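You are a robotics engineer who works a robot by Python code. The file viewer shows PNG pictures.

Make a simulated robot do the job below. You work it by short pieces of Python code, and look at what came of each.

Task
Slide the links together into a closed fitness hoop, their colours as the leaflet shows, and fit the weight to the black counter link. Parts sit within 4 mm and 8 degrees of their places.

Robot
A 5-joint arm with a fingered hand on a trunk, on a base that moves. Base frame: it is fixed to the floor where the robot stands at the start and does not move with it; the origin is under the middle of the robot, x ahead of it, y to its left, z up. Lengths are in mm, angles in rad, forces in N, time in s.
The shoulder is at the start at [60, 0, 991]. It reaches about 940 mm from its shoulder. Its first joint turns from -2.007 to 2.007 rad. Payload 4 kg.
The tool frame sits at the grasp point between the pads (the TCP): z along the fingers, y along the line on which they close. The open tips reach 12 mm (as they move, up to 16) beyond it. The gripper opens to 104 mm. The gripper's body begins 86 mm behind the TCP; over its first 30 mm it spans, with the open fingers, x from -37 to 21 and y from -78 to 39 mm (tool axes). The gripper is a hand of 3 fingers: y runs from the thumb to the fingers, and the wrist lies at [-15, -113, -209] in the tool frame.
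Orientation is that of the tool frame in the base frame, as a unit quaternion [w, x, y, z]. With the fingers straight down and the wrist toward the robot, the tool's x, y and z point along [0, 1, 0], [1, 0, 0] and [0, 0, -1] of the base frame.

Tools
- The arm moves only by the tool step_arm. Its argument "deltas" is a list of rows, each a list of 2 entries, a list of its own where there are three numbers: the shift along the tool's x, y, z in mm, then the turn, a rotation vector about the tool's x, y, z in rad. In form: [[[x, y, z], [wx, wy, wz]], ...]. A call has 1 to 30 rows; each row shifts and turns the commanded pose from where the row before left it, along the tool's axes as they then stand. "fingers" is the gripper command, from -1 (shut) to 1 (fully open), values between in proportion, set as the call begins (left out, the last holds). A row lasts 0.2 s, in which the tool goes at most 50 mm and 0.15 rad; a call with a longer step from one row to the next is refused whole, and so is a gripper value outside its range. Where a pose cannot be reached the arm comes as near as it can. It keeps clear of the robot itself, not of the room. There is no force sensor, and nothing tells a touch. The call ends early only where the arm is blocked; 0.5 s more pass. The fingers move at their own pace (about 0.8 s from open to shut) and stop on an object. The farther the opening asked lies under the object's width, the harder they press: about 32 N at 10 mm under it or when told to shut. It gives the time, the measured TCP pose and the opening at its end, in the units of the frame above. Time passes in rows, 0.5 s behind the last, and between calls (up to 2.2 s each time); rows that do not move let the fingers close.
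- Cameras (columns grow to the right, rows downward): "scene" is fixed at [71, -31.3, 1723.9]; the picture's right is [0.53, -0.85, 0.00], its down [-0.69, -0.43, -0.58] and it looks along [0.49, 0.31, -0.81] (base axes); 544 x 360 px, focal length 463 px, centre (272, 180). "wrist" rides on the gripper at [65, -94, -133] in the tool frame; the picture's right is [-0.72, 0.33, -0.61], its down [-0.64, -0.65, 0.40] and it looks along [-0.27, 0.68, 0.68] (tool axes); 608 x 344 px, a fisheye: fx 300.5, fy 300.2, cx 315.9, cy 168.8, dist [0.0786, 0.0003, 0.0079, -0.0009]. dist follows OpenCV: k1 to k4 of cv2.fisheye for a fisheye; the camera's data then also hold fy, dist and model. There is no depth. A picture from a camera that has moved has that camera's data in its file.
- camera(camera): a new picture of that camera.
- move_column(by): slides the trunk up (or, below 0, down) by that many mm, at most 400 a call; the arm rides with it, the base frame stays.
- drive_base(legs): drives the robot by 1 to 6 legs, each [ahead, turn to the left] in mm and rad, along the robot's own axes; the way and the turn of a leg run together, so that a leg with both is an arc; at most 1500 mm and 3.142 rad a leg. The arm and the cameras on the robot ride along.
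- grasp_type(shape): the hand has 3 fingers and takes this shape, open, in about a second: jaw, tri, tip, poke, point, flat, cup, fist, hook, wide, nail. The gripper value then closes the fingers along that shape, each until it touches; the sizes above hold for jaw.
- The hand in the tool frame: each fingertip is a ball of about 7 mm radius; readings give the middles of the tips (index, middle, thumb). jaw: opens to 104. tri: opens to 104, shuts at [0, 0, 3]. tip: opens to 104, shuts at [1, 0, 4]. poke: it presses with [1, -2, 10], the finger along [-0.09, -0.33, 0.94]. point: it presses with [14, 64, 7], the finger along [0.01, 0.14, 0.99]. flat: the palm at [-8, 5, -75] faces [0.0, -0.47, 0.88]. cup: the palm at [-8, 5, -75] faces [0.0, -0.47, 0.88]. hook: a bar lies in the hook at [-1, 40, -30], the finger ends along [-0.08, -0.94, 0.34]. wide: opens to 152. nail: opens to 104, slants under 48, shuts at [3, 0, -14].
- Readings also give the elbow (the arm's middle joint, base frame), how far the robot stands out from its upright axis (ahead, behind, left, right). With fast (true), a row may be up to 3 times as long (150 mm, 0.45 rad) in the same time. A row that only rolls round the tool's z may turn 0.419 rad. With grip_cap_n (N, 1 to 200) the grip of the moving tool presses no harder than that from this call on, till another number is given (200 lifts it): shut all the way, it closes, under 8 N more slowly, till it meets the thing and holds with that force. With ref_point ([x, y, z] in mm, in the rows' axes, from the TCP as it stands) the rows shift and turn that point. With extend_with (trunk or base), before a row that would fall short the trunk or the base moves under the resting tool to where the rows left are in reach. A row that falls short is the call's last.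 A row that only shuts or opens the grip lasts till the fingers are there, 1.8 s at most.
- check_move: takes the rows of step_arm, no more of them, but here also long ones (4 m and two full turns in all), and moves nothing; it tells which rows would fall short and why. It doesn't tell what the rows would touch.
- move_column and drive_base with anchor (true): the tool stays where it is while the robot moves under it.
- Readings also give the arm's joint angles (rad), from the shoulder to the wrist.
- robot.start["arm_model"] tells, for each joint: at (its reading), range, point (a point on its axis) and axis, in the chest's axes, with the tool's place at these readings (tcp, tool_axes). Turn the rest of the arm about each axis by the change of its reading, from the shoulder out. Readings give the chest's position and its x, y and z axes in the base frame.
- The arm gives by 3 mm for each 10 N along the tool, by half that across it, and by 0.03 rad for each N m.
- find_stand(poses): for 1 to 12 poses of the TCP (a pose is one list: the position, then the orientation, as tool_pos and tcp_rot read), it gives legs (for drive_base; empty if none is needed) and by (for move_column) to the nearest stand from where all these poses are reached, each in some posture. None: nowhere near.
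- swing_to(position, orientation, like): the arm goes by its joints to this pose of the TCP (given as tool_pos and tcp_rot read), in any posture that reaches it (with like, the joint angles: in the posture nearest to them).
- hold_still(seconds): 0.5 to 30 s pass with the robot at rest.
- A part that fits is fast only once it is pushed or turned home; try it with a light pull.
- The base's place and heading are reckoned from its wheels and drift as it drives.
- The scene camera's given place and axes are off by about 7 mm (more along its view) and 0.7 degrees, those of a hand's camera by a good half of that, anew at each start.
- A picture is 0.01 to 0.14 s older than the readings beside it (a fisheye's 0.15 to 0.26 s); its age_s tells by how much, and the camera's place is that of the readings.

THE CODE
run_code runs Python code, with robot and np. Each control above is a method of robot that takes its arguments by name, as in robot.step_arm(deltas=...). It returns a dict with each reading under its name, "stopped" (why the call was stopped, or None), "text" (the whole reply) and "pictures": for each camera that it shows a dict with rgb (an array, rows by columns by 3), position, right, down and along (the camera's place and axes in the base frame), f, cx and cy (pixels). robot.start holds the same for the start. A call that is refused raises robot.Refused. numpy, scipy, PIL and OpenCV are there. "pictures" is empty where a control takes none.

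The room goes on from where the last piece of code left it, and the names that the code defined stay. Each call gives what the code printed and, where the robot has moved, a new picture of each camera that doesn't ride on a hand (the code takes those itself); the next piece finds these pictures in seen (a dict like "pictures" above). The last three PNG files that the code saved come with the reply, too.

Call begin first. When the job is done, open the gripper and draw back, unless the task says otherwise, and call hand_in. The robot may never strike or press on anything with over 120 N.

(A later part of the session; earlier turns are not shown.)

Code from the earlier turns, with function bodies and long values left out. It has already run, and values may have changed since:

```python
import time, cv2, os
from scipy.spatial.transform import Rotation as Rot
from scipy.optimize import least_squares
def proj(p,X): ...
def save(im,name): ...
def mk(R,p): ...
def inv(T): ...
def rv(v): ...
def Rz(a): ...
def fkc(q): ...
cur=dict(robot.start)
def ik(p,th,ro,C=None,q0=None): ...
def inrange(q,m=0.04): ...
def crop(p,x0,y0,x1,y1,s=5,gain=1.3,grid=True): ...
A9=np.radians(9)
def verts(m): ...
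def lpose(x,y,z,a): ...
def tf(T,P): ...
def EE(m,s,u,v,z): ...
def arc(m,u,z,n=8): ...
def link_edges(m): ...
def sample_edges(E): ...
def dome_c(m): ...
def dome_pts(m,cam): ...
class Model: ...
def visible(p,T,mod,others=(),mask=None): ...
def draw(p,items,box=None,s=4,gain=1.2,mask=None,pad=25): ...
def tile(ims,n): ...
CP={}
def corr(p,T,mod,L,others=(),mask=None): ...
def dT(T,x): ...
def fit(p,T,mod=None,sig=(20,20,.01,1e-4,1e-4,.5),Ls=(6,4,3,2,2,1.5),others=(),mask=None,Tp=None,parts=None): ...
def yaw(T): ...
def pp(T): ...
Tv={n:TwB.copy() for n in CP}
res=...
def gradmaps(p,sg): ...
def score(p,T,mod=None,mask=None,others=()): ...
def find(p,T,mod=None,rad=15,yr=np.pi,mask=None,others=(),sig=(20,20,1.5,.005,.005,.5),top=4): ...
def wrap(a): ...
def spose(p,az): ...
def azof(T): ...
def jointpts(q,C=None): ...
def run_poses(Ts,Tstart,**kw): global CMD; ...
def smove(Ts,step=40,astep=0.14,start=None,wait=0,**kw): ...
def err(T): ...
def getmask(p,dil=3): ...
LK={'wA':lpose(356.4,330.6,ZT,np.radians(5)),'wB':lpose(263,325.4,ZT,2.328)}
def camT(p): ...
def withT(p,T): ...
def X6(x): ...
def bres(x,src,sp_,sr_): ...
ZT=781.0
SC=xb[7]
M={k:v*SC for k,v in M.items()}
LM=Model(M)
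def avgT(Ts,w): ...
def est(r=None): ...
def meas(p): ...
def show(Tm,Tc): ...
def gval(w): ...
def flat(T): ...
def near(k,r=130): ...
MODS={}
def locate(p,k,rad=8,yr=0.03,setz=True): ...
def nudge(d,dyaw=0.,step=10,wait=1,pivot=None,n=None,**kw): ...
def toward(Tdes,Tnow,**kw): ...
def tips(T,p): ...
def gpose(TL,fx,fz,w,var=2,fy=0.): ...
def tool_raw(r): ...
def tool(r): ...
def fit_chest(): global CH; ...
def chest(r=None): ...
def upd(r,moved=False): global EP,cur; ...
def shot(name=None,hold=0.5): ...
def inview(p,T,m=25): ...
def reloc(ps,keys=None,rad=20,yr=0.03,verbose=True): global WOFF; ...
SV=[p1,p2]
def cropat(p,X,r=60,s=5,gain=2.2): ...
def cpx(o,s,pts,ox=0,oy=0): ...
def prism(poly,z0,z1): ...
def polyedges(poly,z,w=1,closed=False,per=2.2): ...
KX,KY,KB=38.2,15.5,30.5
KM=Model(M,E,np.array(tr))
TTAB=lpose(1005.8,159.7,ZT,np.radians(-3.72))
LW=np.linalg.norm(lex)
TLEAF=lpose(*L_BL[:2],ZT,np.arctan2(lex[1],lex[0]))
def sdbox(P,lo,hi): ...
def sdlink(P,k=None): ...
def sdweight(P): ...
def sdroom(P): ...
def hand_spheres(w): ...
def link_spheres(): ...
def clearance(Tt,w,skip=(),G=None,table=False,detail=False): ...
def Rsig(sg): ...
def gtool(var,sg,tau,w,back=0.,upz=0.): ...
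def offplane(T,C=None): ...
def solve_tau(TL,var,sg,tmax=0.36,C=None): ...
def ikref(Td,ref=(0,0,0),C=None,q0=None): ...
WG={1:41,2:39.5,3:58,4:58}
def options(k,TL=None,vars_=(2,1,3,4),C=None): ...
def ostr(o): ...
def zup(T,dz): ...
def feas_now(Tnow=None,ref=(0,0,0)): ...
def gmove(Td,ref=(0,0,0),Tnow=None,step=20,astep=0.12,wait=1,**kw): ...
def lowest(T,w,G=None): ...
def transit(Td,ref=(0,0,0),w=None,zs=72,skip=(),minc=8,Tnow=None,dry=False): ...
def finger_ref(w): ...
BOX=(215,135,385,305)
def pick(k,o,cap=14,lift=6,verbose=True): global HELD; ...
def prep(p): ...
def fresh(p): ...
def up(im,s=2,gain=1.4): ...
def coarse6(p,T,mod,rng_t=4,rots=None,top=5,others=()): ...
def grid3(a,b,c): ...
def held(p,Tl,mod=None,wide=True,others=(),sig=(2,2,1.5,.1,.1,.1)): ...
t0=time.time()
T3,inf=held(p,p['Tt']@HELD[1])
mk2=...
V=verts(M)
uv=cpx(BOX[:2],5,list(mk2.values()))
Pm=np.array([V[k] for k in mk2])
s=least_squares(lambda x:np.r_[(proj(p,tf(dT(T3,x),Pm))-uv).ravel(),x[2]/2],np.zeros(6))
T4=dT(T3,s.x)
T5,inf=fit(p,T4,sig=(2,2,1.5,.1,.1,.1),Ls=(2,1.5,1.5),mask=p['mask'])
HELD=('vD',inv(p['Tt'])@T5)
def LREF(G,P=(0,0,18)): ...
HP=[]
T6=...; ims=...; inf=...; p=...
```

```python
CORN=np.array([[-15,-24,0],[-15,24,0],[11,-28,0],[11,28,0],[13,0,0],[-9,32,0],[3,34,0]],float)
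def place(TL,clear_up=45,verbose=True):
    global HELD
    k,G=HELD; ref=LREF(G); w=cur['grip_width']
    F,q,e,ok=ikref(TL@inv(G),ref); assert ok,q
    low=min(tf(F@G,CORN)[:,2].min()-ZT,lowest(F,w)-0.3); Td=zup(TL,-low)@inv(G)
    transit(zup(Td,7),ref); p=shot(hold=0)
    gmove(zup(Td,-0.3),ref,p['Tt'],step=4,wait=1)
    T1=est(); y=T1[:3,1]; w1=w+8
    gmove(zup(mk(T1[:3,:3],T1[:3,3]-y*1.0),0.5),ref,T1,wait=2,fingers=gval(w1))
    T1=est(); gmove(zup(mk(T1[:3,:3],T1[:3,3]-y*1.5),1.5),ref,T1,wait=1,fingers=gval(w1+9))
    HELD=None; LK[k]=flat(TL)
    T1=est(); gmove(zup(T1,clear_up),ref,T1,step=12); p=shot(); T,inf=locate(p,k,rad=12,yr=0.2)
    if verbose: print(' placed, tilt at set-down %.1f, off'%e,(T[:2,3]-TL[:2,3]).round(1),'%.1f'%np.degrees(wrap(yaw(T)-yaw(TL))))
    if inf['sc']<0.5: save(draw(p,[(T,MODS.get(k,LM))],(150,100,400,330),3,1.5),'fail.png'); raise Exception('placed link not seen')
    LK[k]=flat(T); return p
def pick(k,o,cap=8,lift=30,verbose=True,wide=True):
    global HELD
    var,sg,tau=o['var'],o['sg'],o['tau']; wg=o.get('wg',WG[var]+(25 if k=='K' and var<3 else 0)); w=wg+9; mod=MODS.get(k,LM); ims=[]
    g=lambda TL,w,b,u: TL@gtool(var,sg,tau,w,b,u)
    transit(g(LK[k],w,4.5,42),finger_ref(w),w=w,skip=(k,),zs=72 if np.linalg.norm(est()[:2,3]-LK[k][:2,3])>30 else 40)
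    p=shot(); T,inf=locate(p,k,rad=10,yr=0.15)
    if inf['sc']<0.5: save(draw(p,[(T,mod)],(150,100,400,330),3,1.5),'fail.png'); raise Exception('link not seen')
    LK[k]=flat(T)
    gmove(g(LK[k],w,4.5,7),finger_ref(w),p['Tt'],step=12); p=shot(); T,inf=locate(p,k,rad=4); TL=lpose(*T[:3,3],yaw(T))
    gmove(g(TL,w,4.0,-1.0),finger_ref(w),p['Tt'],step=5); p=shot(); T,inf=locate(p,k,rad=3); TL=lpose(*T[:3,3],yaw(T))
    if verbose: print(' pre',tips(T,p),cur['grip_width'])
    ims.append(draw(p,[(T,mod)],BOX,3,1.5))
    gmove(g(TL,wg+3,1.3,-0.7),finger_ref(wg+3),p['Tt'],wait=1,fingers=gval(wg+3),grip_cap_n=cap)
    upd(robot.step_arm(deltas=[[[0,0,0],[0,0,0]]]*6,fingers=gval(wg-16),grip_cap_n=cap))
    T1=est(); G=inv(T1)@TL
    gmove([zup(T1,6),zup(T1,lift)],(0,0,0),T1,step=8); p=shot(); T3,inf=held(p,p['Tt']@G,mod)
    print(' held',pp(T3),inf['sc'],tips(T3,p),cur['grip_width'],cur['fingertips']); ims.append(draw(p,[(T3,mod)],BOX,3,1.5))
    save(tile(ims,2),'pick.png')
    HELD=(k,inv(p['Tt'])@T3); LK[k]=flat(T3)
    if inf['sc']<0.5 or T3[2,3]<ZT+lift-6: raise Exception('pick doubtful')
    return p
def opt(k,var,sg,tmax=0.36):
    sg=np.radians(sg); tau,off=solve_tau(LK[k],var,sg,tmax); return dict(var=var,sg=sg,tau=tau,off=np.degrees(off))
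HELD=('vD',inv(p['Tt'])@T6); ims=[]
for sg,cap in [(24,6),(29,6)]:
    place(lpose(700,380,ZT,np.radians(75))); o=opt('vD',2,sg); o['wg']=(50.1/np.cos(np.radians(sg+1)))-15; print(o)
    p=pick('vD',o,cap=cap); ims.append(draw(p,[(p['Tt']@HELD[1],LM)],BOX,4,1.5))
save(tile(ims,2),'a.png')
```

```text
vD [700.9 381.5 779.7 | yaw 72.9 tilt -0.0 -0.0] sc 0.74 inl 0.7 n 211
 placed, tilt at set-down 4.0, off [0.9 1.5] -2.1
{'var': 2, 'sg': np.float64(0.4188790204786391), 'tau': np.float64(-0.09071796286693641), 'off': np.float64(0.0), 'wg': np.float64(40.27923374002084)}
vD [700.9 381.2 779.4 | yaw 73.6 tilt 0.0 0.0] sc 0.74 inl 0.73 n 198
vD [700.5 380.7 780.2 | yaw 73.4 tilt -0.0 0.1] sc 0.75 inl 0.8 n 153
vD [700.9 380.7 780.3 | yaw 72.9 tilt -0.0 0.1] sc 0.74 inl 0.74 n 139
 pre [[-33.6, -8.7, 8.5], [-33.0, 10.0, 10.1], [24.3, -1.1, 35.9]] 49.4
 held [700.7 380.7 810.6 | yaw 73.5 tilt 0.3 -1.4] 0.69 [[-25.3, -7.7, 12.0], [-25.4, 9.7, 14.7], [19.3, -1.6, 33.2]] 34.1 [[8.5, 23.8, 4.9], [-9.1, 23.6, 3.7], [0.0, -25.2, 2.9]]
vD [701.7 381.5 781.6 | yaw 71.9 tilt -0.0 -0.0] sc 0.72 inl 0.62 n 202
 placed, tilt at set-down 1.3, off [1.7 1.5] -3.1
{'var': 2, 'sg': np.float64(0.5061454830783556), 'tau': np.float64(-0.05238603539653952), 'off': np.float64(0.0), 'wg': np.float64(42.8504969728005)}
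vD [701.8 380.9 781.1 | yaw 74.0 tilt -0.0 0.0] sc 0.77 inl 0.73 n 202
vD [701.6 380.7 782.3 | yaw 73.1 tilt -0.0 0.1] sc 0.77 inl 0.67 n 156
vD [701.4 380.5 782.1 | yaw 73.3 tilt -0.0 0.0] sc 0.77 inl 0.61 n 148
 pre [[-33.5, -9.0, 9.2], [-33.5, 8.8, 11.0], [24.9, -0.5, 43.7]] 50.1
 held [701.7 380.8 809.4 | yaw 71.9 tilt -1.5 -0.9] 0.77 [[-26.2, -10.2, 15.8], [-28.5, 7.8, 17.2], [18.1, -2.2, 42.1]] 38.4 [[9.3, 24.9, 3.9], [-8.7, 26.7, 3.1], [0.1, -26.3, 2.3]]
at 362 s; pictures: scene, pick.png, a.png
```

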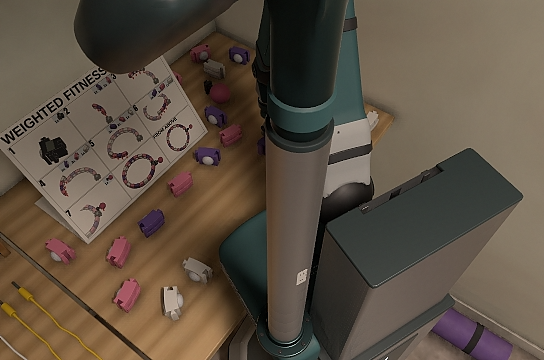

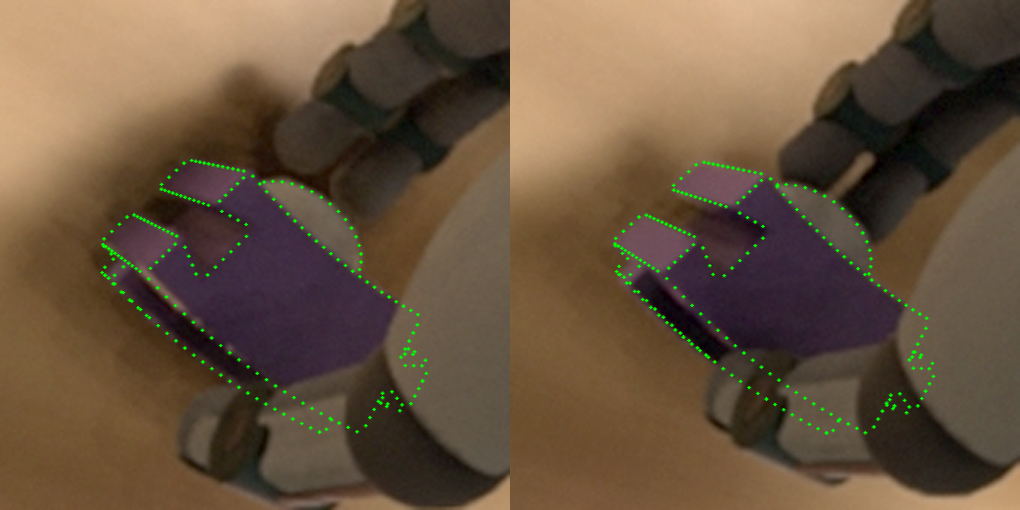

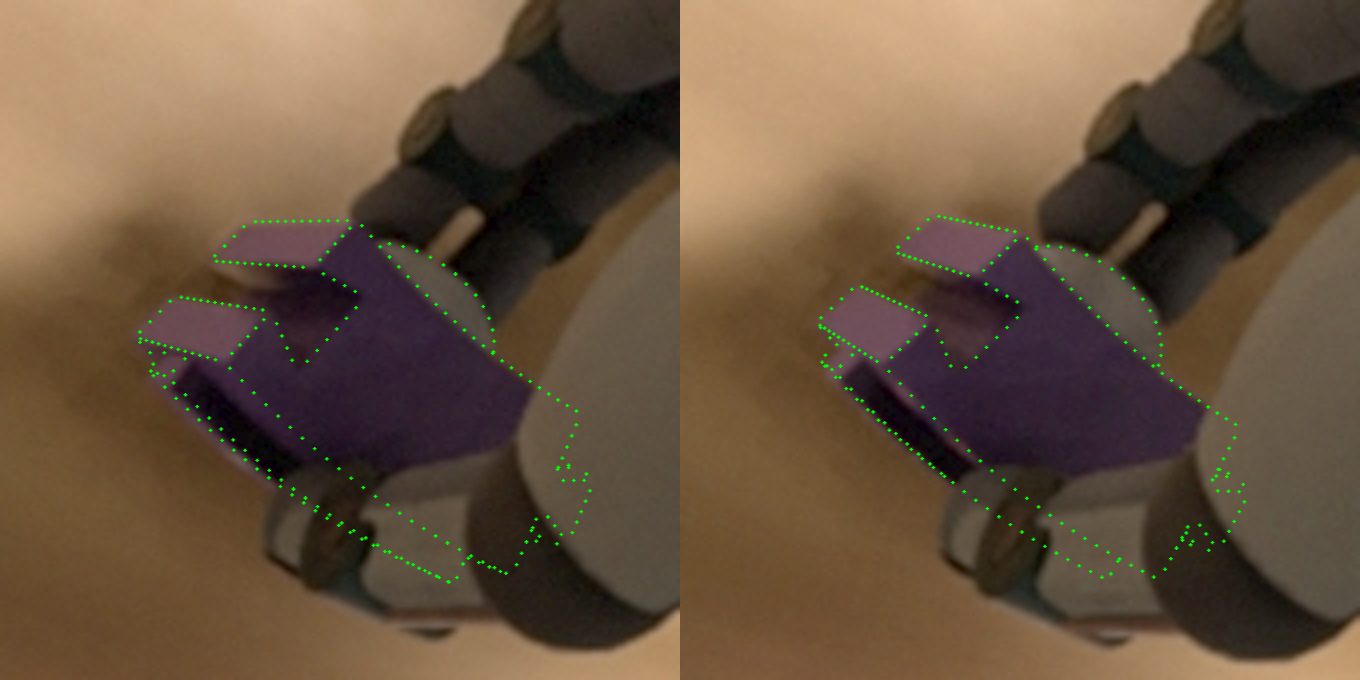

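```python
def sdroom(P):
    Q=tf(inv(TTAB),P); d=np.minimum(-Q[:,0]+10,660-Q[:,1])
    Q=tf(inv(TLEAF),P); front=-(Q[:,1]*np.cos(0.48)-Q[:,2]*np.sin(0.48)); side=np.maximum(-Q[:,0],Q[:,0]-LW); top=Q[:,2]-272; back=Q[:,1]-(195-Q[:,2]*0.2)
    A=np.stack([front,side,top,back],1); dl=np.linalg.norm(np.maximum(A,0),axis=1)+np.minimum(A.max(1),0)
    return np.minimum(np.minimum(d,dl),sdbox(P,[-900,640,ZT],[175,900,ZT+450]))
HC=np.array([752.,375.]); PH0=np.radians(200); RR=M['R']
def ringpose(i): a=PH0+i*2*A9; return lpose(*(HC+RR*np.array([np.cos(a),np.sin(a)])),ZT,a)
NEXT=lpose(RR*np.cos(2*A9)-RR,RR*np.sin(2*A9),0,2*A9)
def standC(sx,sy,h,z=None): h=np.radians(h); return lpose(sx-60*np.cos(h),sy-60*np.sin(h),chest()[2,3] if z is None else z,h)
def shoulder(C=None): return tf(chest() if C is None else C,[60,0,0])[0]
def psi(P,C=None): d=np.array(P)[:2]-shoulder(C)[:2]; return np.arctan2(d[1],d[0])
def base_ok(x,y,h):
    T=lpose(x,y,ZT,h); col=tf(inv(TTAB),tf(T,[[5,140,0],[5,-145,0],[-135,140,0],[-135,-145,0]]))
    d1=-col[:,1].max()
    a=np.linspace(0,2*np.pi,36); B=tf(T,np.stack([295*np.cos(a),328*np.sin(a),0*a],1))
    d2=(855+0.06*np.clip(B[:,1],-600,160)-B[:,0])[B[:,1]<230].min() if (B[:,1]<230).any() else 99
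    d3=np.hypot(np.maximum(585-B[:,0],0),np.maximum(B[:,1]+676,0)).min()
    return min(d1,d2,d3)
def park():
    C=chest(); q,ok=ik(tf(C,[370,0,0])[0]*[1,1,0]+[0,0,ZT+210],0.25,0.0); assert inrange(q),q
    transit(C@fkc(q),zs=90)
def drive(sx,sy,h,minc=12):
    C=chest(); x0,y0,h0=C[0,3],C[1,3],yaw(C); Cn=standC(sx,sy,h); x1,y1,h1=Cn[0,3],Cn[1,3],yaw(Cn)
    def legs_for(pts):
        legs=[]; x,y,hh=x0,y0,h0; worst=999
        for px,py in pts:
            d=np.hypot(px-x,py-y)
            if d<3: continue
            a=np.arctan2(py-y,px-x); a=(a+np.radians(25))%np.pi-np.radians(25)
            sg=1 if np.cos(a-np.arctan2(py-y,px-x))>0 else -1
            worst=min([worst]+[base_ok(x,y,hh+(a-hh)*f) for f in np.linspace(0,1,15)]+[base_ok(x+(px-x)*f,y+(py-y)*f,a) for f in np.linspace(0,1,15)])
            legs+=[[0,float(a-hh)],[float(sg*d),0]]; x,y,hh=px,py,a
        worst=min([worst]+[base_ok(x,y,hh+(h1-hh)*f) for f in np.linspace(0,1,15)]); legs.append([0,float(h1-hh)])
        return [l for l in legs if abs(l[0])+abs(l[1])>0.01],worst
    for b0,b1 in ((0,0),(90,0),(0,90),(90,90),(160,160)):
        pts=[(x0-b0*np.cos(h0),y0-b0*np.sin(h0)),(x1-b1*np.cos(h1),y1-b1*np.sin(h1)),(x1,y1)]
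        legs,worst=legs_for(pts)
        if worst>=min(minc+8,base_ok(x0,y0,h0)-1,base_ok(x1,y1,h1)-1) and worst>=minc and len(legs)<=6: break
    else: raise Exception('no base path %.0f'%worst)
    park(); print('legs',np.round(legs,2).tolist(),'room %.0f'%worst)
    r=upd(robot.drive_base(legs=legs),True)
    if r['stopped']: raise Exception('drive stopped')
    upd(robot.hold_still(seconds=0.5)); print('shoulder',shoulder().round(),'heading %.1f'%np.degrees(yaw(chest())))
def look(X,az=None,z=130,**kw):
    """hover so that the table point X is well in the picture"""
    az=psi(X) if az is None else az; P=np.r_[np.array(X)[:2],ZT+z]+Rz(az)@np.array([10,-55,0])
    transit(spose(P,az),**kw); return shot()
A_C=standC(470,-20,55)
place(lpose(760,400,ZT,psi([760,400],A_C)+np.pi+np.radians(2)))
drive(470,-20,55)
p1=look([640,450]); p2=look([760,330]); reloc([p1,p2])
```

```text
vD [757.8 399.0 780.5 | yaw -121.0 tilt -0.0 0.1] sc 0.71 inl 0.68 n 224
 placed, tilt at set-down 2.8, off [-2.2 -1. ] 1.6
legs [[0.0, 0.29], [-124.95, 0.0], [0.0, -0.43]] room 72
shoulder [ 469.  -19. 1091.] heading 55.5
   pD [-5.1 -0.  -0.3] 0.5 0.78
   vB [-4.4  0.7  0.3] 0.3 0.8
   pE [-5.6  0.6  1.8] -0.0 0.82
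   vC [-5.6  1.3  0.1] 0.1 0.78
   wC [-7.1  1.3  1.1] -0.4 0.58
   vD [-3.6  1.4  1. ] -0.1 0.77
   pH [-4.2  3.7  0.6] 0.8 0.65
   K [-2.8  2.   0. ] 0.0 0.7
reloc n=8 shift [ 4.8 -1.4] rot -0.41 res 0.5
at 385 s; pictures: scene
```

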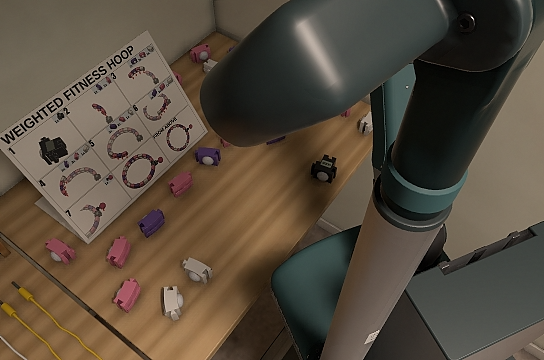

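```python
o=opt('K',2,15); o['wg']=62; print(o)
p=pick('K',o,cap=8)
CORN0=CORN.copy(); CORN=np.vstack([CORN0,[[KX,KY,0],[KX,-KY,0]]])
print(ikref(ringpose(0)@inv(HELD[1]),LREF(HELD[1]))[1:])
p=place(ringpose(0)); CORN=CORN0
save(draw(p,[(LK['K'],KM)],s=4,gain=1.5),'a.png')
```

```text
{'var': 2, 'sg': np.float64(0.2617993877991494), 'tau': np.float64(0.36), 'off': np.float64(0.2506064015510923), 'wg': 62}
K [718.0 227.8 780.5 | yaw 8.4 tilt 0.0 -0.0] sc 0.84 inl 0.62 n 184
K [718.5 227.5 780.1 | yaw 8.1 tilt 0.1 -0.0] sc 0.8 inl 0.54 n 168
K [718.2 227.3 780.1 | yaw 8.3 tilt 0.1 -0.0] sc 0.8 inl 0.53 n 162
 pre [[-33.4, -9.9, 15.8], [-34.4, 6.2, 9.6], [48.1, 5.2, 35.0]] 69.1
 held [720.8 229.6 811.0 | yaw 9.2 tilt 2.5 -1.8] 0.83 [[-27.6, -10.3, 17.8], [-27.4, 5.8, 9.8], [44.3, 5.8, 29.7]] 58.1 [[9.2, 35.6, 3.4], [-8.8, 35.7, 4.3], [-1.3, -38.3, 3.0]]
(array([-0.155,  0.529,  2.634, -0.593,  0.868]), np.float64(1.3026850012618572), False)
Traceback (most recent call last):
  File "code57", line 6, in <module>
    p=place(ringpose(0)); CORN=CORN0
  File "code55", line 6, in place
    F,q,e,ok=ikref(TL@inv(G),ref); assert ok,q
                                          ^^
AssertionError: [-0.155  0.529  2.634 -0.593  0.868]
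at 397 s; pictures: scene, pick.png
```

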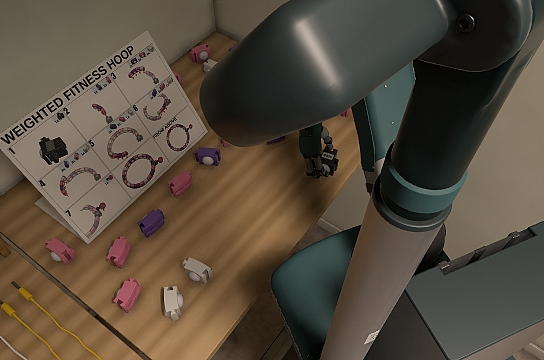

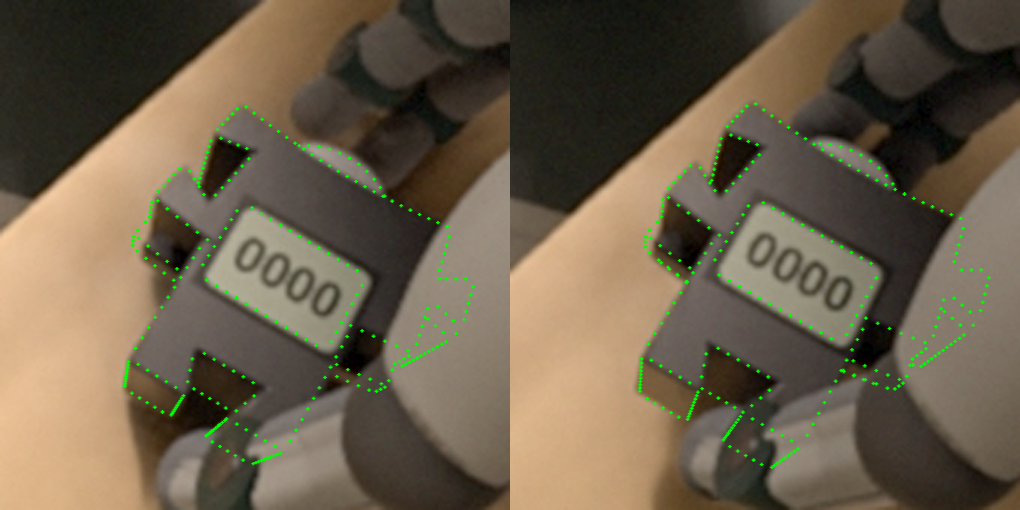

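```python
def column(by):
    r=upd(robot.move_column(by=float(by)),True); upd(robot.hold_still(seconds=.5)); print('shoulder',shoulder().round())
column(70)
print(ikref(ringpose(0)@inv(HELD[1]),LREF(HELD[1]))[1:])
p=place(ringpose(0)); CORN=CORN0
save(draw(p,[(LK['K'],KM)],s=4,gain=1.5),'a.png')
for k in LK: print(k,' | '.join(ostr(o) for o in options(k) if o['c']>0))
```

```text
shoulder [ 470.  -17. 1162.]
(array([-0.155,  0.828,  2.539, -0.797,  0.867]), np.float64(1.2723072608769805), False)
Traceback (most recent call last):
  File "code58", line 6, in <module>
    p=place(ringpose(0)); CORN=CORN0
  File "code55", line 6, in place
    F,q,e,ok=ikref(TL@inv(G),ref); assert ok,q
                                          ^^
AssertionError: [-0.155  0.828  2.539 -0.797  0.867]
at 399 s; pictures: scene
```

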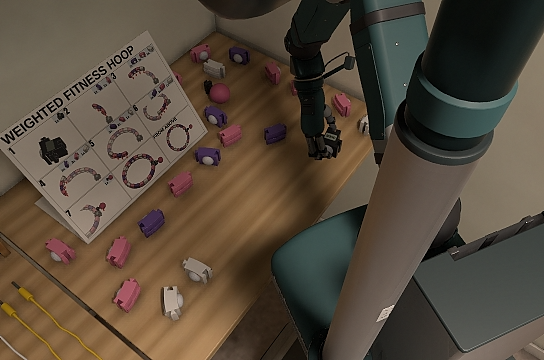

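```python
transit(lpose(720,330,ZT+110,np.radians(195))@inv(HELD[1]),LREF(HELD[1]))
r=upd(robot.drive_base(legs=[[-90,0]]),True); column(-50)
print(ikref(ringpose(0)@inv(HELD[1]),LREF(HELD[1]))[1:])
p=place(ringpose(0)); CORN=CORN0
save(draw(p,[(LK['K'],KM)],s=4,gain=1.5),'a.png')
p1=look([560,450]); p2=look([740,420]); D=reloc([p1,p2],[k for k in LK if k!='K']); LK['K']=D@LK['K']
for k in LK: print(k,' | '.join(ostr(o) for o in options(k) if o['c']>0))
```

```text
shoulder [ 418.  -92. 1112.]
(array([-0.126,  0.661,  2.344, -0.436,  0.831]), np.float64(0.15976741512871612), np.True_)
K [592.9 317.5 779.8 | yaw -159.0 tilt 0.0 -0.0] sc 0.77 inl 0.65 n 192
 placed, tilt at set-down 0.2, off [-3.1 -0.7] 1.0
   vA [-0.7  1.  -0.9] 0.5 0.81
   pD [-0.8  0.7  1.2] -0.6 0.73
   vB [-0.5  1.6  0. ] -0.0 0.85
   pJ [-0.8  2.  -0.1] -1.5 0.35
   vB [-0.5  1.  -1. ] 0.2 0.85
   pE [-0.7  0.3  0.9] -0.4 0.72
   vD [-0.3  1.2  0.3] -0.9 0.76
   pI [0.7 0.3 0.5] 0.2 0.85
reloc n=7 shift [ 0.5 -0.8] rot 0.02 res 0.5
wA V3 s16 t4 e0.1 c39(wB) ro-3.0 | V3 s8 t6 e0.1 c39(wB) ro-2.9 | V4 s16 t2 e0.0 c34(wB) ro0.1 | V4 s8 t3 e0.1 c34(wB) ro0.1
wB V2 s24 t-6 e0.0 c10(wA) ro2.7 | V2 s15 t-10 e0.0 c10(wA) ro2.7 | V2 s27 t-4 e0.0 c10(wA) ro2.7 | V1 s24 t-6 e0.0 c13(pC) ro-0.4 | V1 s15 t-10 e0.0 c20(pC) ro-0.4 | V1 s27 t-4 e0.0 c11(pC) ro-0.4
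pC V2 s24 t2 e0.0 c29(pB) ro0.1 | V2 s15 t3 e0.0 c31(pB) ro0.1 | V2 s27 t1 e0.0 c29(pB) ro0.1 | V1 s24 t3 e0.0 c10(wB) ro-2.9 | V1 s15 t4 e0.0 c16(wB) ro-2.9 | V1 s27 t2 e0.0 c8(wB) ro-2.9
pB V2 s24 t-2 e0.0 c21(pA) ro-0.1 | V2 s15 t-3 e0.0 c26(pA) ro-0.1 | V2 s27 t-1 e0.0 c19(pA) ro-0.1
vA V2 s24 t2 e0.0 c28(room) ro0.2 | V2 s15 t4 e0.0 c34(room) ro0.2 | V2 s27 t2 e0.0 c26(room) ro0.2 | V1 s24 t4 e0.0 c50(pB) ro-2.9 | V1 s15 t6 e0.0 c50(pB) ro-2.9 | V1 s27 t3 e0.0 c50(pB) ro-2.9
pD V2 s24 t0 e0.0 c9(room) ro0.0 | V2 s15 t1 e0.0 c15(room) ro0.0 | V2 s27 t0 e0.0 c7(room) ro0.0
vB V2 s27 t13 e0.0 c6(pD) ro-2.2 | V4 s16 t-19 e0.2 c18(room) ro-0.8
pE 
vC V1 s27 t21 e0.9 c4(W) ro1.2 | V4 s16 t-8 e0.1 c7(room) ro-0.4 | V4 s8 t-12 e0.1 c4(room) ro-0.4
vD V2 s24 t-1 e0.0 c49(pE) ro-0.1 | V2 s15 t-2 e0.0 c50(pE) ro-0.1 | V2 s27 t-1 e0.0 c49(pE) ro-0.1
wC 
pF 
vE 
pG 
pH 
pI V3 s16 t-7 e0.1 c23(room) ro-0.3 | V3 s8 t-10 e0.1 c27(wD) ro-0.3
wD V4 s16 t13 e0.2 c14(room) ro0.6 | V4 s8 t19 e0.3 c19(room) ro0.6
pJ 
K V2 s24 t11 e0.0 c80(vD) ro0.7 | V2 s15 t20 e0.0 c87(vD) ro0.8 | V2 s27 t9 e0.0 c78(vD) ro0.7 | V1 s24 t17 e0.0 c91(vB) ro-2.2 | V1 s27 t13 e0.0 c94(vB) ro-2.2 | V3 s16 t-20 e0.4 c76(vB) ro-0.8 | V4 s16 t-21 e2.7 c82(vB) ro2.2
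pA V4 s16 t6 e0.1 c17(room) ro0.3 | V4 s8 t8 e0.1 c19(room) ro0.3
at 419 s; pictures: scene, a.png
```

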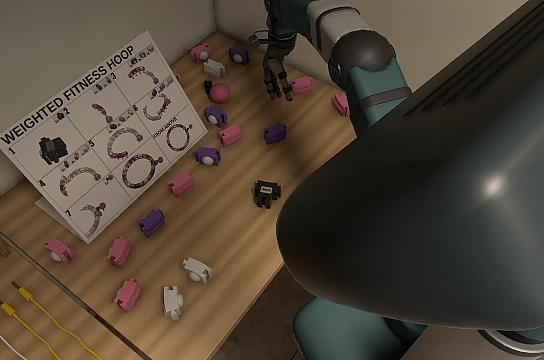

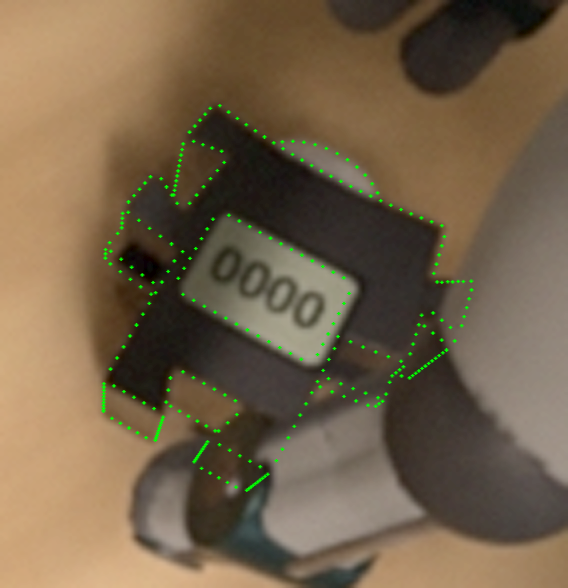

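```python
def stage_pose(xy,Ttarget,C=None,flip=False):
    return lpose(xy[0],xy[1],ZT,yaw(Ttarget)+psi(xy,C)-psi(Ttarget[:2,3],C)+(np.pi if flip else 0))
o=opt('pI',3,20); o['wg']=62; print(o, clearance(LK['pI']@gtool(3,o['sg'],o['tau'],71,4.5),71,('pI',),detail=True))
p=pick('pI',o,cap=6)
TS=stage_pose((490,340),LK['K']@NEXT); print(pp(TS), ikref(TS@inv(HELD[1]),LREF(HELD[1]))[1:])
```

```text
{'var': 3, 'sg': np.float64(0.3490658503988659), 'tau': np.float64(-0.09427657621075569), 'off': np.float64(0.0), 'wg': 62} (np.float64(20.621922116144788), 'room')
pI [951.8 298.3 781.5 | yaw 143.6 tilt -0.0 -0.1] sc 0.81 inl 0.65 n 239
pI [951.8 298.3 781.0 | yaw 143.7 tilt -0.0 0.0] sc 0.77 inl 0.61 n 207
pI [951.9 297.8 780.9 | yaw 144.5 tilt -0.0 0.1] sc 0.65 inl 0.61 n 152
 pre [[5.8, -36.6, 8.7], [-11.5, -36.7, 10.7], [0.8, 43.6, 39.9]] 72.3
 held [954.1 297.2 809.9 | yaw 143.1 tilt -1.7 11.4] 0.64 [[8.0, -33.3, 10.8], [-11.5, -29.0, 10.7], [-5.5, 38.2, 39.9]] 61.4 [[9.4, 39.0, 4.4], [-9.9, 33.9, 4.5], [0.6, -38.8, 3.0]]
[490.0 340.0 781.0 | yaw -121.6 tilt 0.0 0.0] (array([-0.506,  0.747,  1.879,  0.494, -1.139]), np.float64(16.220747716970653), np.True_)
at 429 s; pictures: scene, pick.png
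```

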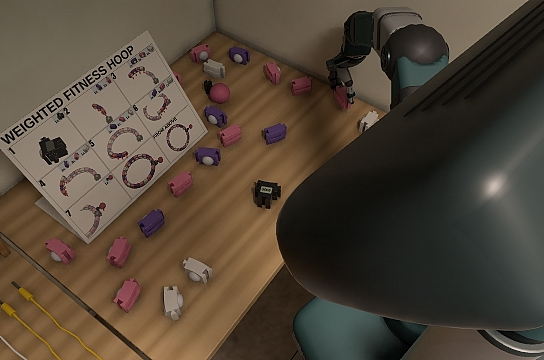

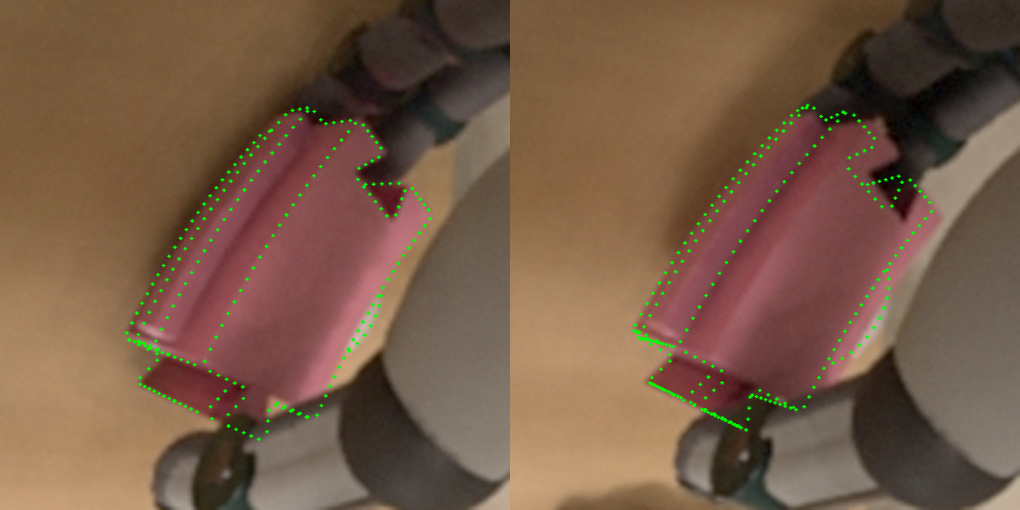

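```python
def chroma(p):
    if 'CH' not in p:
        f=np.log(cv2.GaussianBlur(p['rgb'].astype(np.float32),(0,0),0.7)+5); p['CH']=np.dstack([f[...,0]-f[...,1],f[...,1]-f[...,2]])
    return p['CH']
def silh(p,T,mod,s=3,box=None):
    tr=mod.tris; uv=proj(p,tf(T,tr.reshape(-1,3))).reshape(-1,3,2); x0,y0,x1,y1=box
    im=np.zeros(((y1-y0)*s,(x1-x0)*s),np.uint8); U=np.round((((uv-[x0,y0])+.5)*s-.5)*16).astype(np.int32)
    if mod.dome:
        c,a=dome_c(mod.m); t=np.linspace(0,2*np.pi,24)[:,None]; ph=np.linspace(0,np.pi/2,6)[None]
        P=np.stack([-np.sin(ph)+0*t,np.cos(ph)*np.cos(t),np.cos(ph)*np.sin(t)],-1).reshape(-1,3)*a+c
        Ud=np.round((((proj(p,tf(T,P))-[x0,y0])+.5)*s-.5)*16).astype(np.int32); dm=np.zeros_like(im); cv2.fillConvexPoly(dm,cv2.convexHull(Ud),1,8,4)
    else: dm=np.zeros_like(im)
    for u in U: cv2.fillConvexPoly(im,u,1,8,4)
    f=lambda a: cv2.resize(a.astype(np.float32),(x1-x0,y1-y0),interpolation=cv2.INTER_AREA)
    return f(im),f(dm)
def colprob(p,T,mod,others=()):
    """per-pixel evidence (+1 link colour, -1 not) around the link"""
    uv=proj(p,tf(T,mod.P)); h,w=p['rgb'].shape[:2]; box=(max(int(uv[:,0].min())-18,0),max(int(uv[:,1].min())-18,0),min(int(uv[:,0].max())+18,w),min(int(uv[:,1].max())+18,h))
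    S,Dm=silh(p,T,mod,1,box); sl=(slice(box[1],box[3]),slice(box[0],box[2])); C=chroma(p)[sl]; free=~p['mask'][sl]
    for To,mo in others: 
        So,Do=silh(p,To,mo,1,box); free&=~((cv2.dilate(np.maximum(So,Do),np.ones((5,5)))>0)&(cv2.erode(S,np.ones((9,9)))<.5))
    free&=cv2.dilate(Dm,np.ones((5,5)))<.5
    ins=(cv2.erode(S,np.ones((11,11)))>.5)&free; out=(cv2.dilate(S,np.ones((13,13)))<.5)&free
    if ins.sum()<30 or out.sum()<30: return None
    a,b=np.median(C[ins],0),np.median(C[out],0); d=a-b
    ev=np.clip(((C-(a+b)/2)@d)/(d@d)*3,-1,1)*free
    return box,ev
def regscore(p,T,mod,cp):
    if cp is None: return 0
    box,ev=cp; S,_=silh(p,T,mod,2,box); return float((S*ev).sum()/max(np.maximum(ev,0).sum(),1))
def held(p,Tl,mod=None,wide=True,others=(),sig=(2,2,1.5,.1,.1,.1),dbg=False):
    mod=LM if mod is None else mod
    rots=grid3(range(-6,7,3),range(-9,7,3),range(-6,7,3)) if wide else grid3((-2,0,2),(-2,0,2),(-2,0,2))
    cp=colprob(p,Tl,mod,others); cs=coarse6(p,Tl,mod,5 if wide else 3,rots,30,others)
    cs=sorted(cs,key=lambda c:-(c[0]+regscore(p,c[1],mod,cp)))[:5 if wide else 3]; best=None
    for s_,Tc in cs:
        Tf,inf=fit(p,Tc,mod,sig=sig,Ls=(2,1.5,1.5),mask=p['mask'],others=others,Tp=mk(Tc[:3,:3],Tl[:3,3])); inf['sc']=round(float(score(p,Tf,mod,p['mask'],others)),2); inf['rs']=round(regscore(p,Tf,mod,cp),3)
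        inf['tot']=inf['sc']+2*inf['rs']-0.0005*np.degrees(np.linalg.norm(Rot.from_matrix(Tf[:3,:3]@Tl[:3,:3].T).as_rotvec()))**2
        if dbg: print('   ',pp(Tf),inf['sc'],inf['rs'],inf['inl'])
        if best is None or inf['tot']>best[1]['tot']: best=(Tf,inf)
    return best
Tn=lpose(951.9,297.8,811,np.radians(144.5)); T3,inf=held(p,Tn,dbg=True); cp=colprob(p,Tn,LM)
save(tile([draw(p,[(T3,LM)],BOX,4,1.5),cv2.resize(np.dstack([((cp[1]+1)*127).astype(np.uint8)]*3),None,fx=4,fy=4)],2),'a.png'); print(pp(T3),tips(T3,p))
for h_ in HP:
    h2=fresh(h_); print(pp(held(h2,h2['Tt']@inv(HP[1]['Tt'])@T6,dbg=True)[0]))
```

```text
[951.8 298.6 810.3 | yaw 143.7 tilt -0.3 0.2] 0.62 0.986 0.56
    [950.9 299.5 814.1 | yaw 143.4 tilt -1.8 3.4] 0.63 0.984 0.63
    [953.0 298.8 810.3 | yaw 143.4 tilt -2.7 6.7] 0.54 0.976 0.51
    [951.0 299.4 813.1 | yaw 142.8 tilt -2.2 3.0] 0.61 0.977 0.59
    [952.3 298.0 810.9 | yaw 143.0 tilt -1.1 7.0] 0.55 0.974 0.53
[951.8 298.6 810.3 | yaw 143.7 tilt -0.3 0.2] [[7.1, -33.3, 9.5], [-12.0, -28.8, 13.1], [-0.2, 39.0, 38.8]]
    [757.7 422.7 858.3 | yaw 65.1 tilt 1.6 -2.5] 0.68 0.875 0.79
    [757.7 422.7 858.3 | yaw 65.2 tilt 1.6 -2.6] 0.67 0.874 0.79
    [757.5 422.5 858.1 | yaw 65.3 tilt 1.6 -2.4] 0.68 0.88 0.78
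    [754.2 421.1 857.4 | yaw 66.5 tilt 4.3 0.1] 0.7 0.923 0.7
    [754.2 421.2 857.4 | yaw 66.5 tilt 4.2 -0.1] 0.69 0.923 0.7
[754.2 421.1 857.4 | yaw 66.5 tilt 4.3 0.1]
    [650.3 380.1 854.5 | yaw 71.2 tilt -0.8 -2.3] 0.72 0.93 0.8
    [650.4 380.2 854.5 | yaw 71.1 tilt -0.9 -2.4] 0.71 0.925 0.79
    [650.3 380.1 854.6 | yaw 71.1 tilt -0.8 -2.2] 0.71 0.929 0.81
    [649.3 379.3 853.7 | yaw 71.8 tilt -0.3 -1.5] 0.73 0.946 0.72
    [650.3 380.1 854.6 | yaw 71.1 tilt -0.8 -2.2] 0.71 0.929 0.8
[649.3 379.3 853.7 | yaw 71.8 tilt -0.3 -1.5]
at 429 s; pictures: a.png
```

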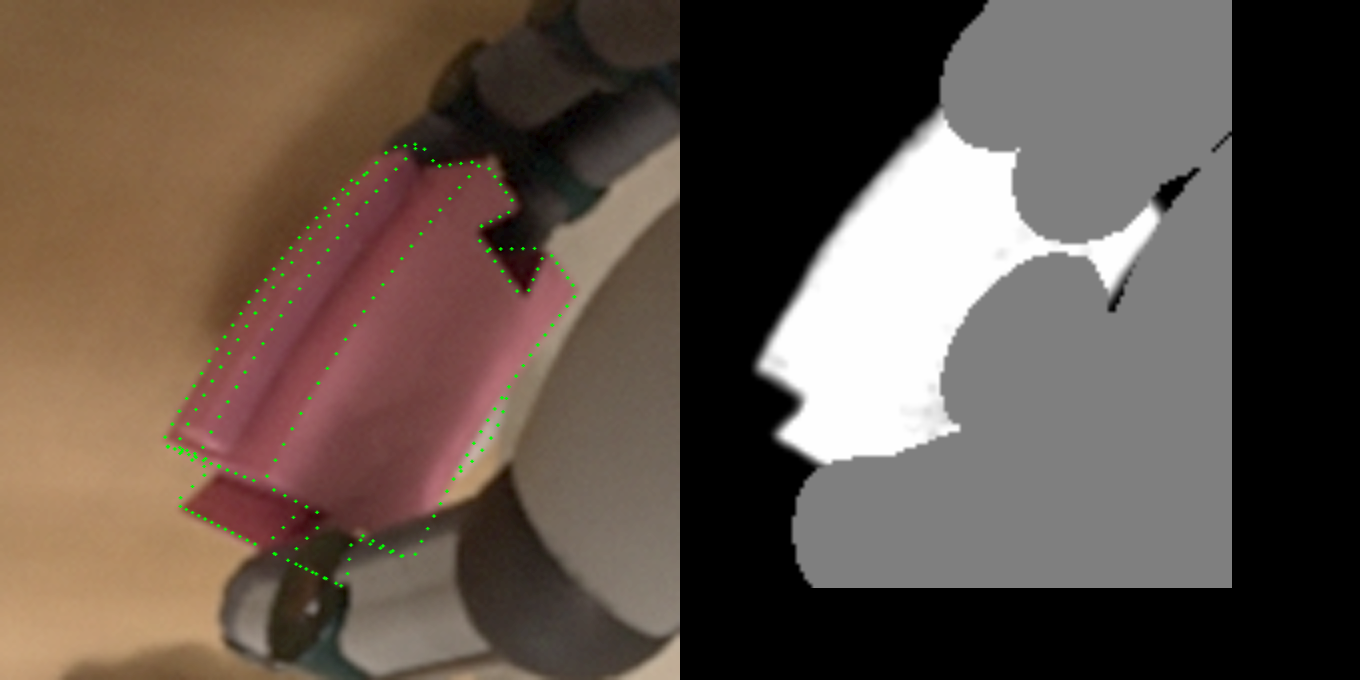

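```python
data=[(fresh(HP[1]),T6.copy()),(fresh(HP[0]),HP[0]['Tt']@inv(HP[1]['Tt'])@T6),(p,T3)]
for nm in CP:
    c=fresh(CP[nm]); c['mask']=None; cam=tf(inv(Tv[nm]),c['position'])[0]; T=Tv[nm].copy(); T[:3,3]=c['position']-T[:3,:3]@cam*SC; data.append((c,T))
S_LK={k:LK[k] for k in['pD','vB','pE','vC','pG','pH','wD','pB','pC','vA']}
for c in SV:
    c=fresh(c)
    for k,T in S_LK.items():
        if inview(c,T,40) and np.linalg.norm(c['position']-T[:3,3])<330:
            Tf,inf=find(c,T,rad=4,yr=0.03,mask=c['mask'],sig=(20,20,1,.003,.003,.5),top=1)
            if inf['sc']>0.7: data.append((c,Tf))
print(len(data)); ND=len(data)
sk=['R','t','rp','r0','r1','w','l','w2','l2','n2','sn','sw','sl','dc','da','db','dh','dz']
m=dict(M); m['rp']=5.3; Ts=[d[1].copy() for d in data]
from scipy.sparse import lil_matrix
for L in (2.5,2,1.5):
    mod=Model(m); C=[corr(c,T,mod,L,(),c['mask']) for (c,_),T in zip(data,Ts)]; cams=[tf(inv(T),c['position'])[0] for (c,_),T in zip(data,Ts)]
    def res(x):
        mm=dict(m); mm.update(zip(sk,x[:len(sk)])); P0=sample_edges(link_edges(mm))[0]; out=[]
        for i,(c,T0_) in enumerate(data):
            d=x[len(sk)+6*i:len(sk)+6*i+6]; T=dT(Ts[i],d); idx,_,q,nn,w=C[i]
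            P=np.vstack([P0,dome_pts(mm,cams[i])[0]])[idx]; e=np.sum((proj(c,tf(T,P))-q)*nn,1); e=np.sign(e)*np.sqrt(np.log1p((e/.6)**2))*.6
            r=Rot.from_matrix(T[:3,:3]@T0_[:3,:3].T).as_rotvec()
            out.append(np.r_[e*np.sqrt(w),(T[:3,3]-T0_[:3,3])/[5,5,1.5],r/([.05]*3 if i<3 else [.005,.005,.05])])
        res.n=[len(o) for o in out]
        return np.r_[np.concatenate(out),(x[:len(sk)]-[M[k] for k in sk])/2]
    x0=np.r_[[m[k] for k in sk],np.zeros(6*ND)]; r0_=res(x0); Sp=lil_matrix((len(r0_),len(x0)),dtype=int); Sp[:,:len(sk)]=1; a=0
    for i,n in enumerate(res.n): Sp[a:a+n,len(sk)+6*i:len(sk)+6*i+6]=1; a+=n
    so=least_squares(res,x0,jac_sparsity=Sp,x_scale='jac',max_nfev=12); m.update(zip(sk,so.x))
    Ts=[dT(T,so.x[len(sk)+6*i:len(sk)+6*i+6]) for i,T in enumerate(Ts)]
    print({k:round(float(m[k]),2) for k in sk})
print({k:round(float(M[k]),2) for k in sk})
mod=Model(m); print([pp(T) for T in Ts[:3]])
save(tile([draw(c,[(T,mod)],s=4 if i<3 else 3,gain=1.4,pad=8,mask=c['mask']) for i,((c,_),T) in enumerate(zip(data[:6],Ts))],3),'a.png')
```

```text
17
{'R': 165.4, 't': 26.25, 'rp': 4.79, 'r0': 14.5, 'r1': 23.68, 'w': 12.83, 'l': 7.48, 'w2': 10.82, 'l2': 7.23, 'n2': 5.09, 'sn': 7.94, 'sw': 13.35, 'sl': 8.27, 'dc': -1.43, 'da': 9.31, 'db': 14.77, 'dh': 14.28, 'dz': 18.79}
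{'R': 165.51, 't': 26.25, 'rp': 4.73, 'r0': 14.04, 'r1': 23.49, 'w': 12.83, 'l': 7.49, 'w2': 10.9, 'l2': 7.22, 'n2': 5.22, 'sn': 7.92, 'sw': 13.37, 'sl': 8.27, 'dc': -1.45, 'da': 9.29, 'db': 14.79, 'dh': 14.28, 'dz': 18.75}
{'R': 165.54, 't': 26.26, 'rp': 4.68, 'r0': 13.76, 'r1': 23.64, 'w': 12.83, 'l': 7.5, 'w2': 10.84, 'l2': 7.23, 'n2': 5.19, 'sn': 7.93, 'sw': 13.37, 'sl': 8.27, 'dc': -1.47, 'da': 9.27, 'db': 14.78, 'dh': 14.27, 'dz': 18.75}
{'R': 165.96, 't': 26.09, 'rp': 4.54, 'r0': 16.66, 'r1': 25.35, 'w': 12.86, 'l': 7.17, 'w2': 10.27, 'l2': 7.13, 'n2': 4.4, 'sn': 8.0, 'sw': 13.82, 'sl': 8.51, 'dc': -1.41, 'da': 9.33, 'db': 14.63, 'dh': 14.45, 'dz': 18.68}
['[649.7 379.6 854.1 | yaw 71.4 tilt -0.6 -1.9]', '[756.8 422.2 857.3 | yaw 65.3 tilt 1.8 -2.1]', '[951.8 299.1 810.4 | yaw 143.5 tilt -1.1 -0.2]']
at 429 s; pictures: a.png
```

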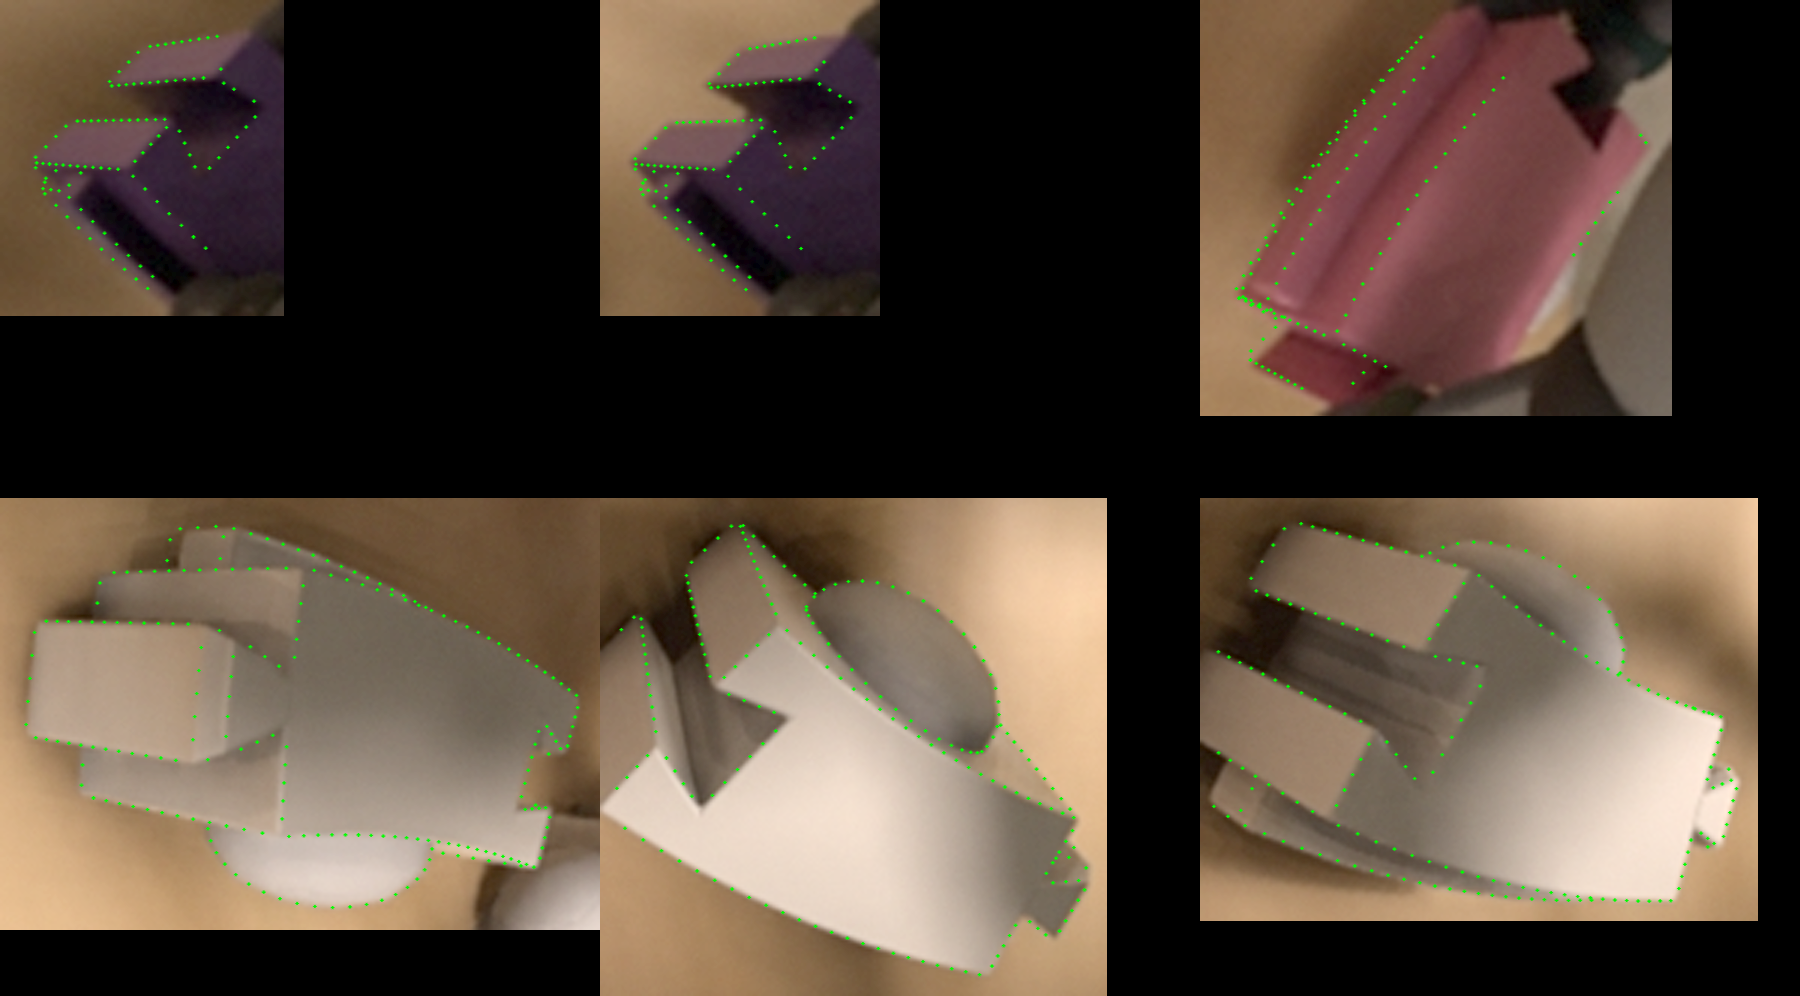

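```python
_verts=verts
def verts(m):
    V=_verts(m)
    for s,n in ((1,'T'),(-1,'S')):
        for nm,u,z in (('rot',m['t']/2+m['rp'],m['r1']),('rob',m['t']/2+m['rp'],m['r0']),('rit',m['t']/2,m['r1']),('rib',m['t']/2,m['r0'])):
            V[n+nm]=EE(m,s,u,-s*(m['g']+m.get('ri',0)),z)
    return V
_arc=arc
def arc(m,u,z,n=8):
    if 1<z<m['H']-1: m=dict(m,g=m['g']+m.get('ri',0))
    return _arc(m,u,z,n)
sk=sk+['ri']; m['ri']=2.0; M['ri']=2.0
for L in (2.5,2,1.5,1.5):
    mod=Model(m); C=[corr(c,T,mod,L,(),c['mask']) for (c,_),T in zip(data,Ts)]; cams=[tf(inv(T),c['position'])[0] for (c,_),T in zip(data,Ts)]
    x0=np.r_[[m[k] for k in sk],np.zeros(6*ND)]; r0_=res(x0); Sp=lil_matrix((len(r0_),len(x0)),dtype=int); Sp[:,:len(sk)]=1; a=0
    for i,n in enumerate(res.n): Sp[a:a+n,len(sk)+6*i:len(sk)+6*i+6]=1; a+=n
    so=least_squares(res,x0,jac_sparsity=Sp,x_scale='jac',max_nfev=12); m.update(zip(sk,so.x))
    Ts=[dT(T,so.x[len(sk)+6*i:len(sk)+6*i+6]) for i,T in enumerate(Ts)]
print({k:round(float(m[k]),2) for k in sk})
mod=Model(m); print([pp(T) for T in Ts[:3]])
save(tile([draw(c,[(T,mod)],s=4 if i<3 else 3,gain=1.4,pad=8,mask=c['mask']) for i,((c,_),T) in enumerate(zip(data[:6],Ts))],3),'a.png')
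```

```text
{'R': 165.49, 't': 26.23, 'rp': 4.72, 'r0': 13.73, 'r1': 23.58, 'w': 12.78, 'l': 7.54, 'w2': 10.83, 'l2': 7.19, 'n2': 5.14, 'sn': 7.91, 'sw': 13.37, 'sl': 8.27, 'dc': -1.51, 'da': 9.23, 'db': 14.76, 'dh': 14.21, 'dz': 18.79, 'ri': 1.77}
['[649.6 379.5 854.1 | yaw 71.5 tilt -0.5 -1.8]', '[756.7 422.1 857.2 | yaw 65.4 tilt 1.8 -1.9]', '[951.9 299.1 810.2 | yaw 143.7 tilt -1.2 -0.1]']
at 429 s; pictures: a.png
```

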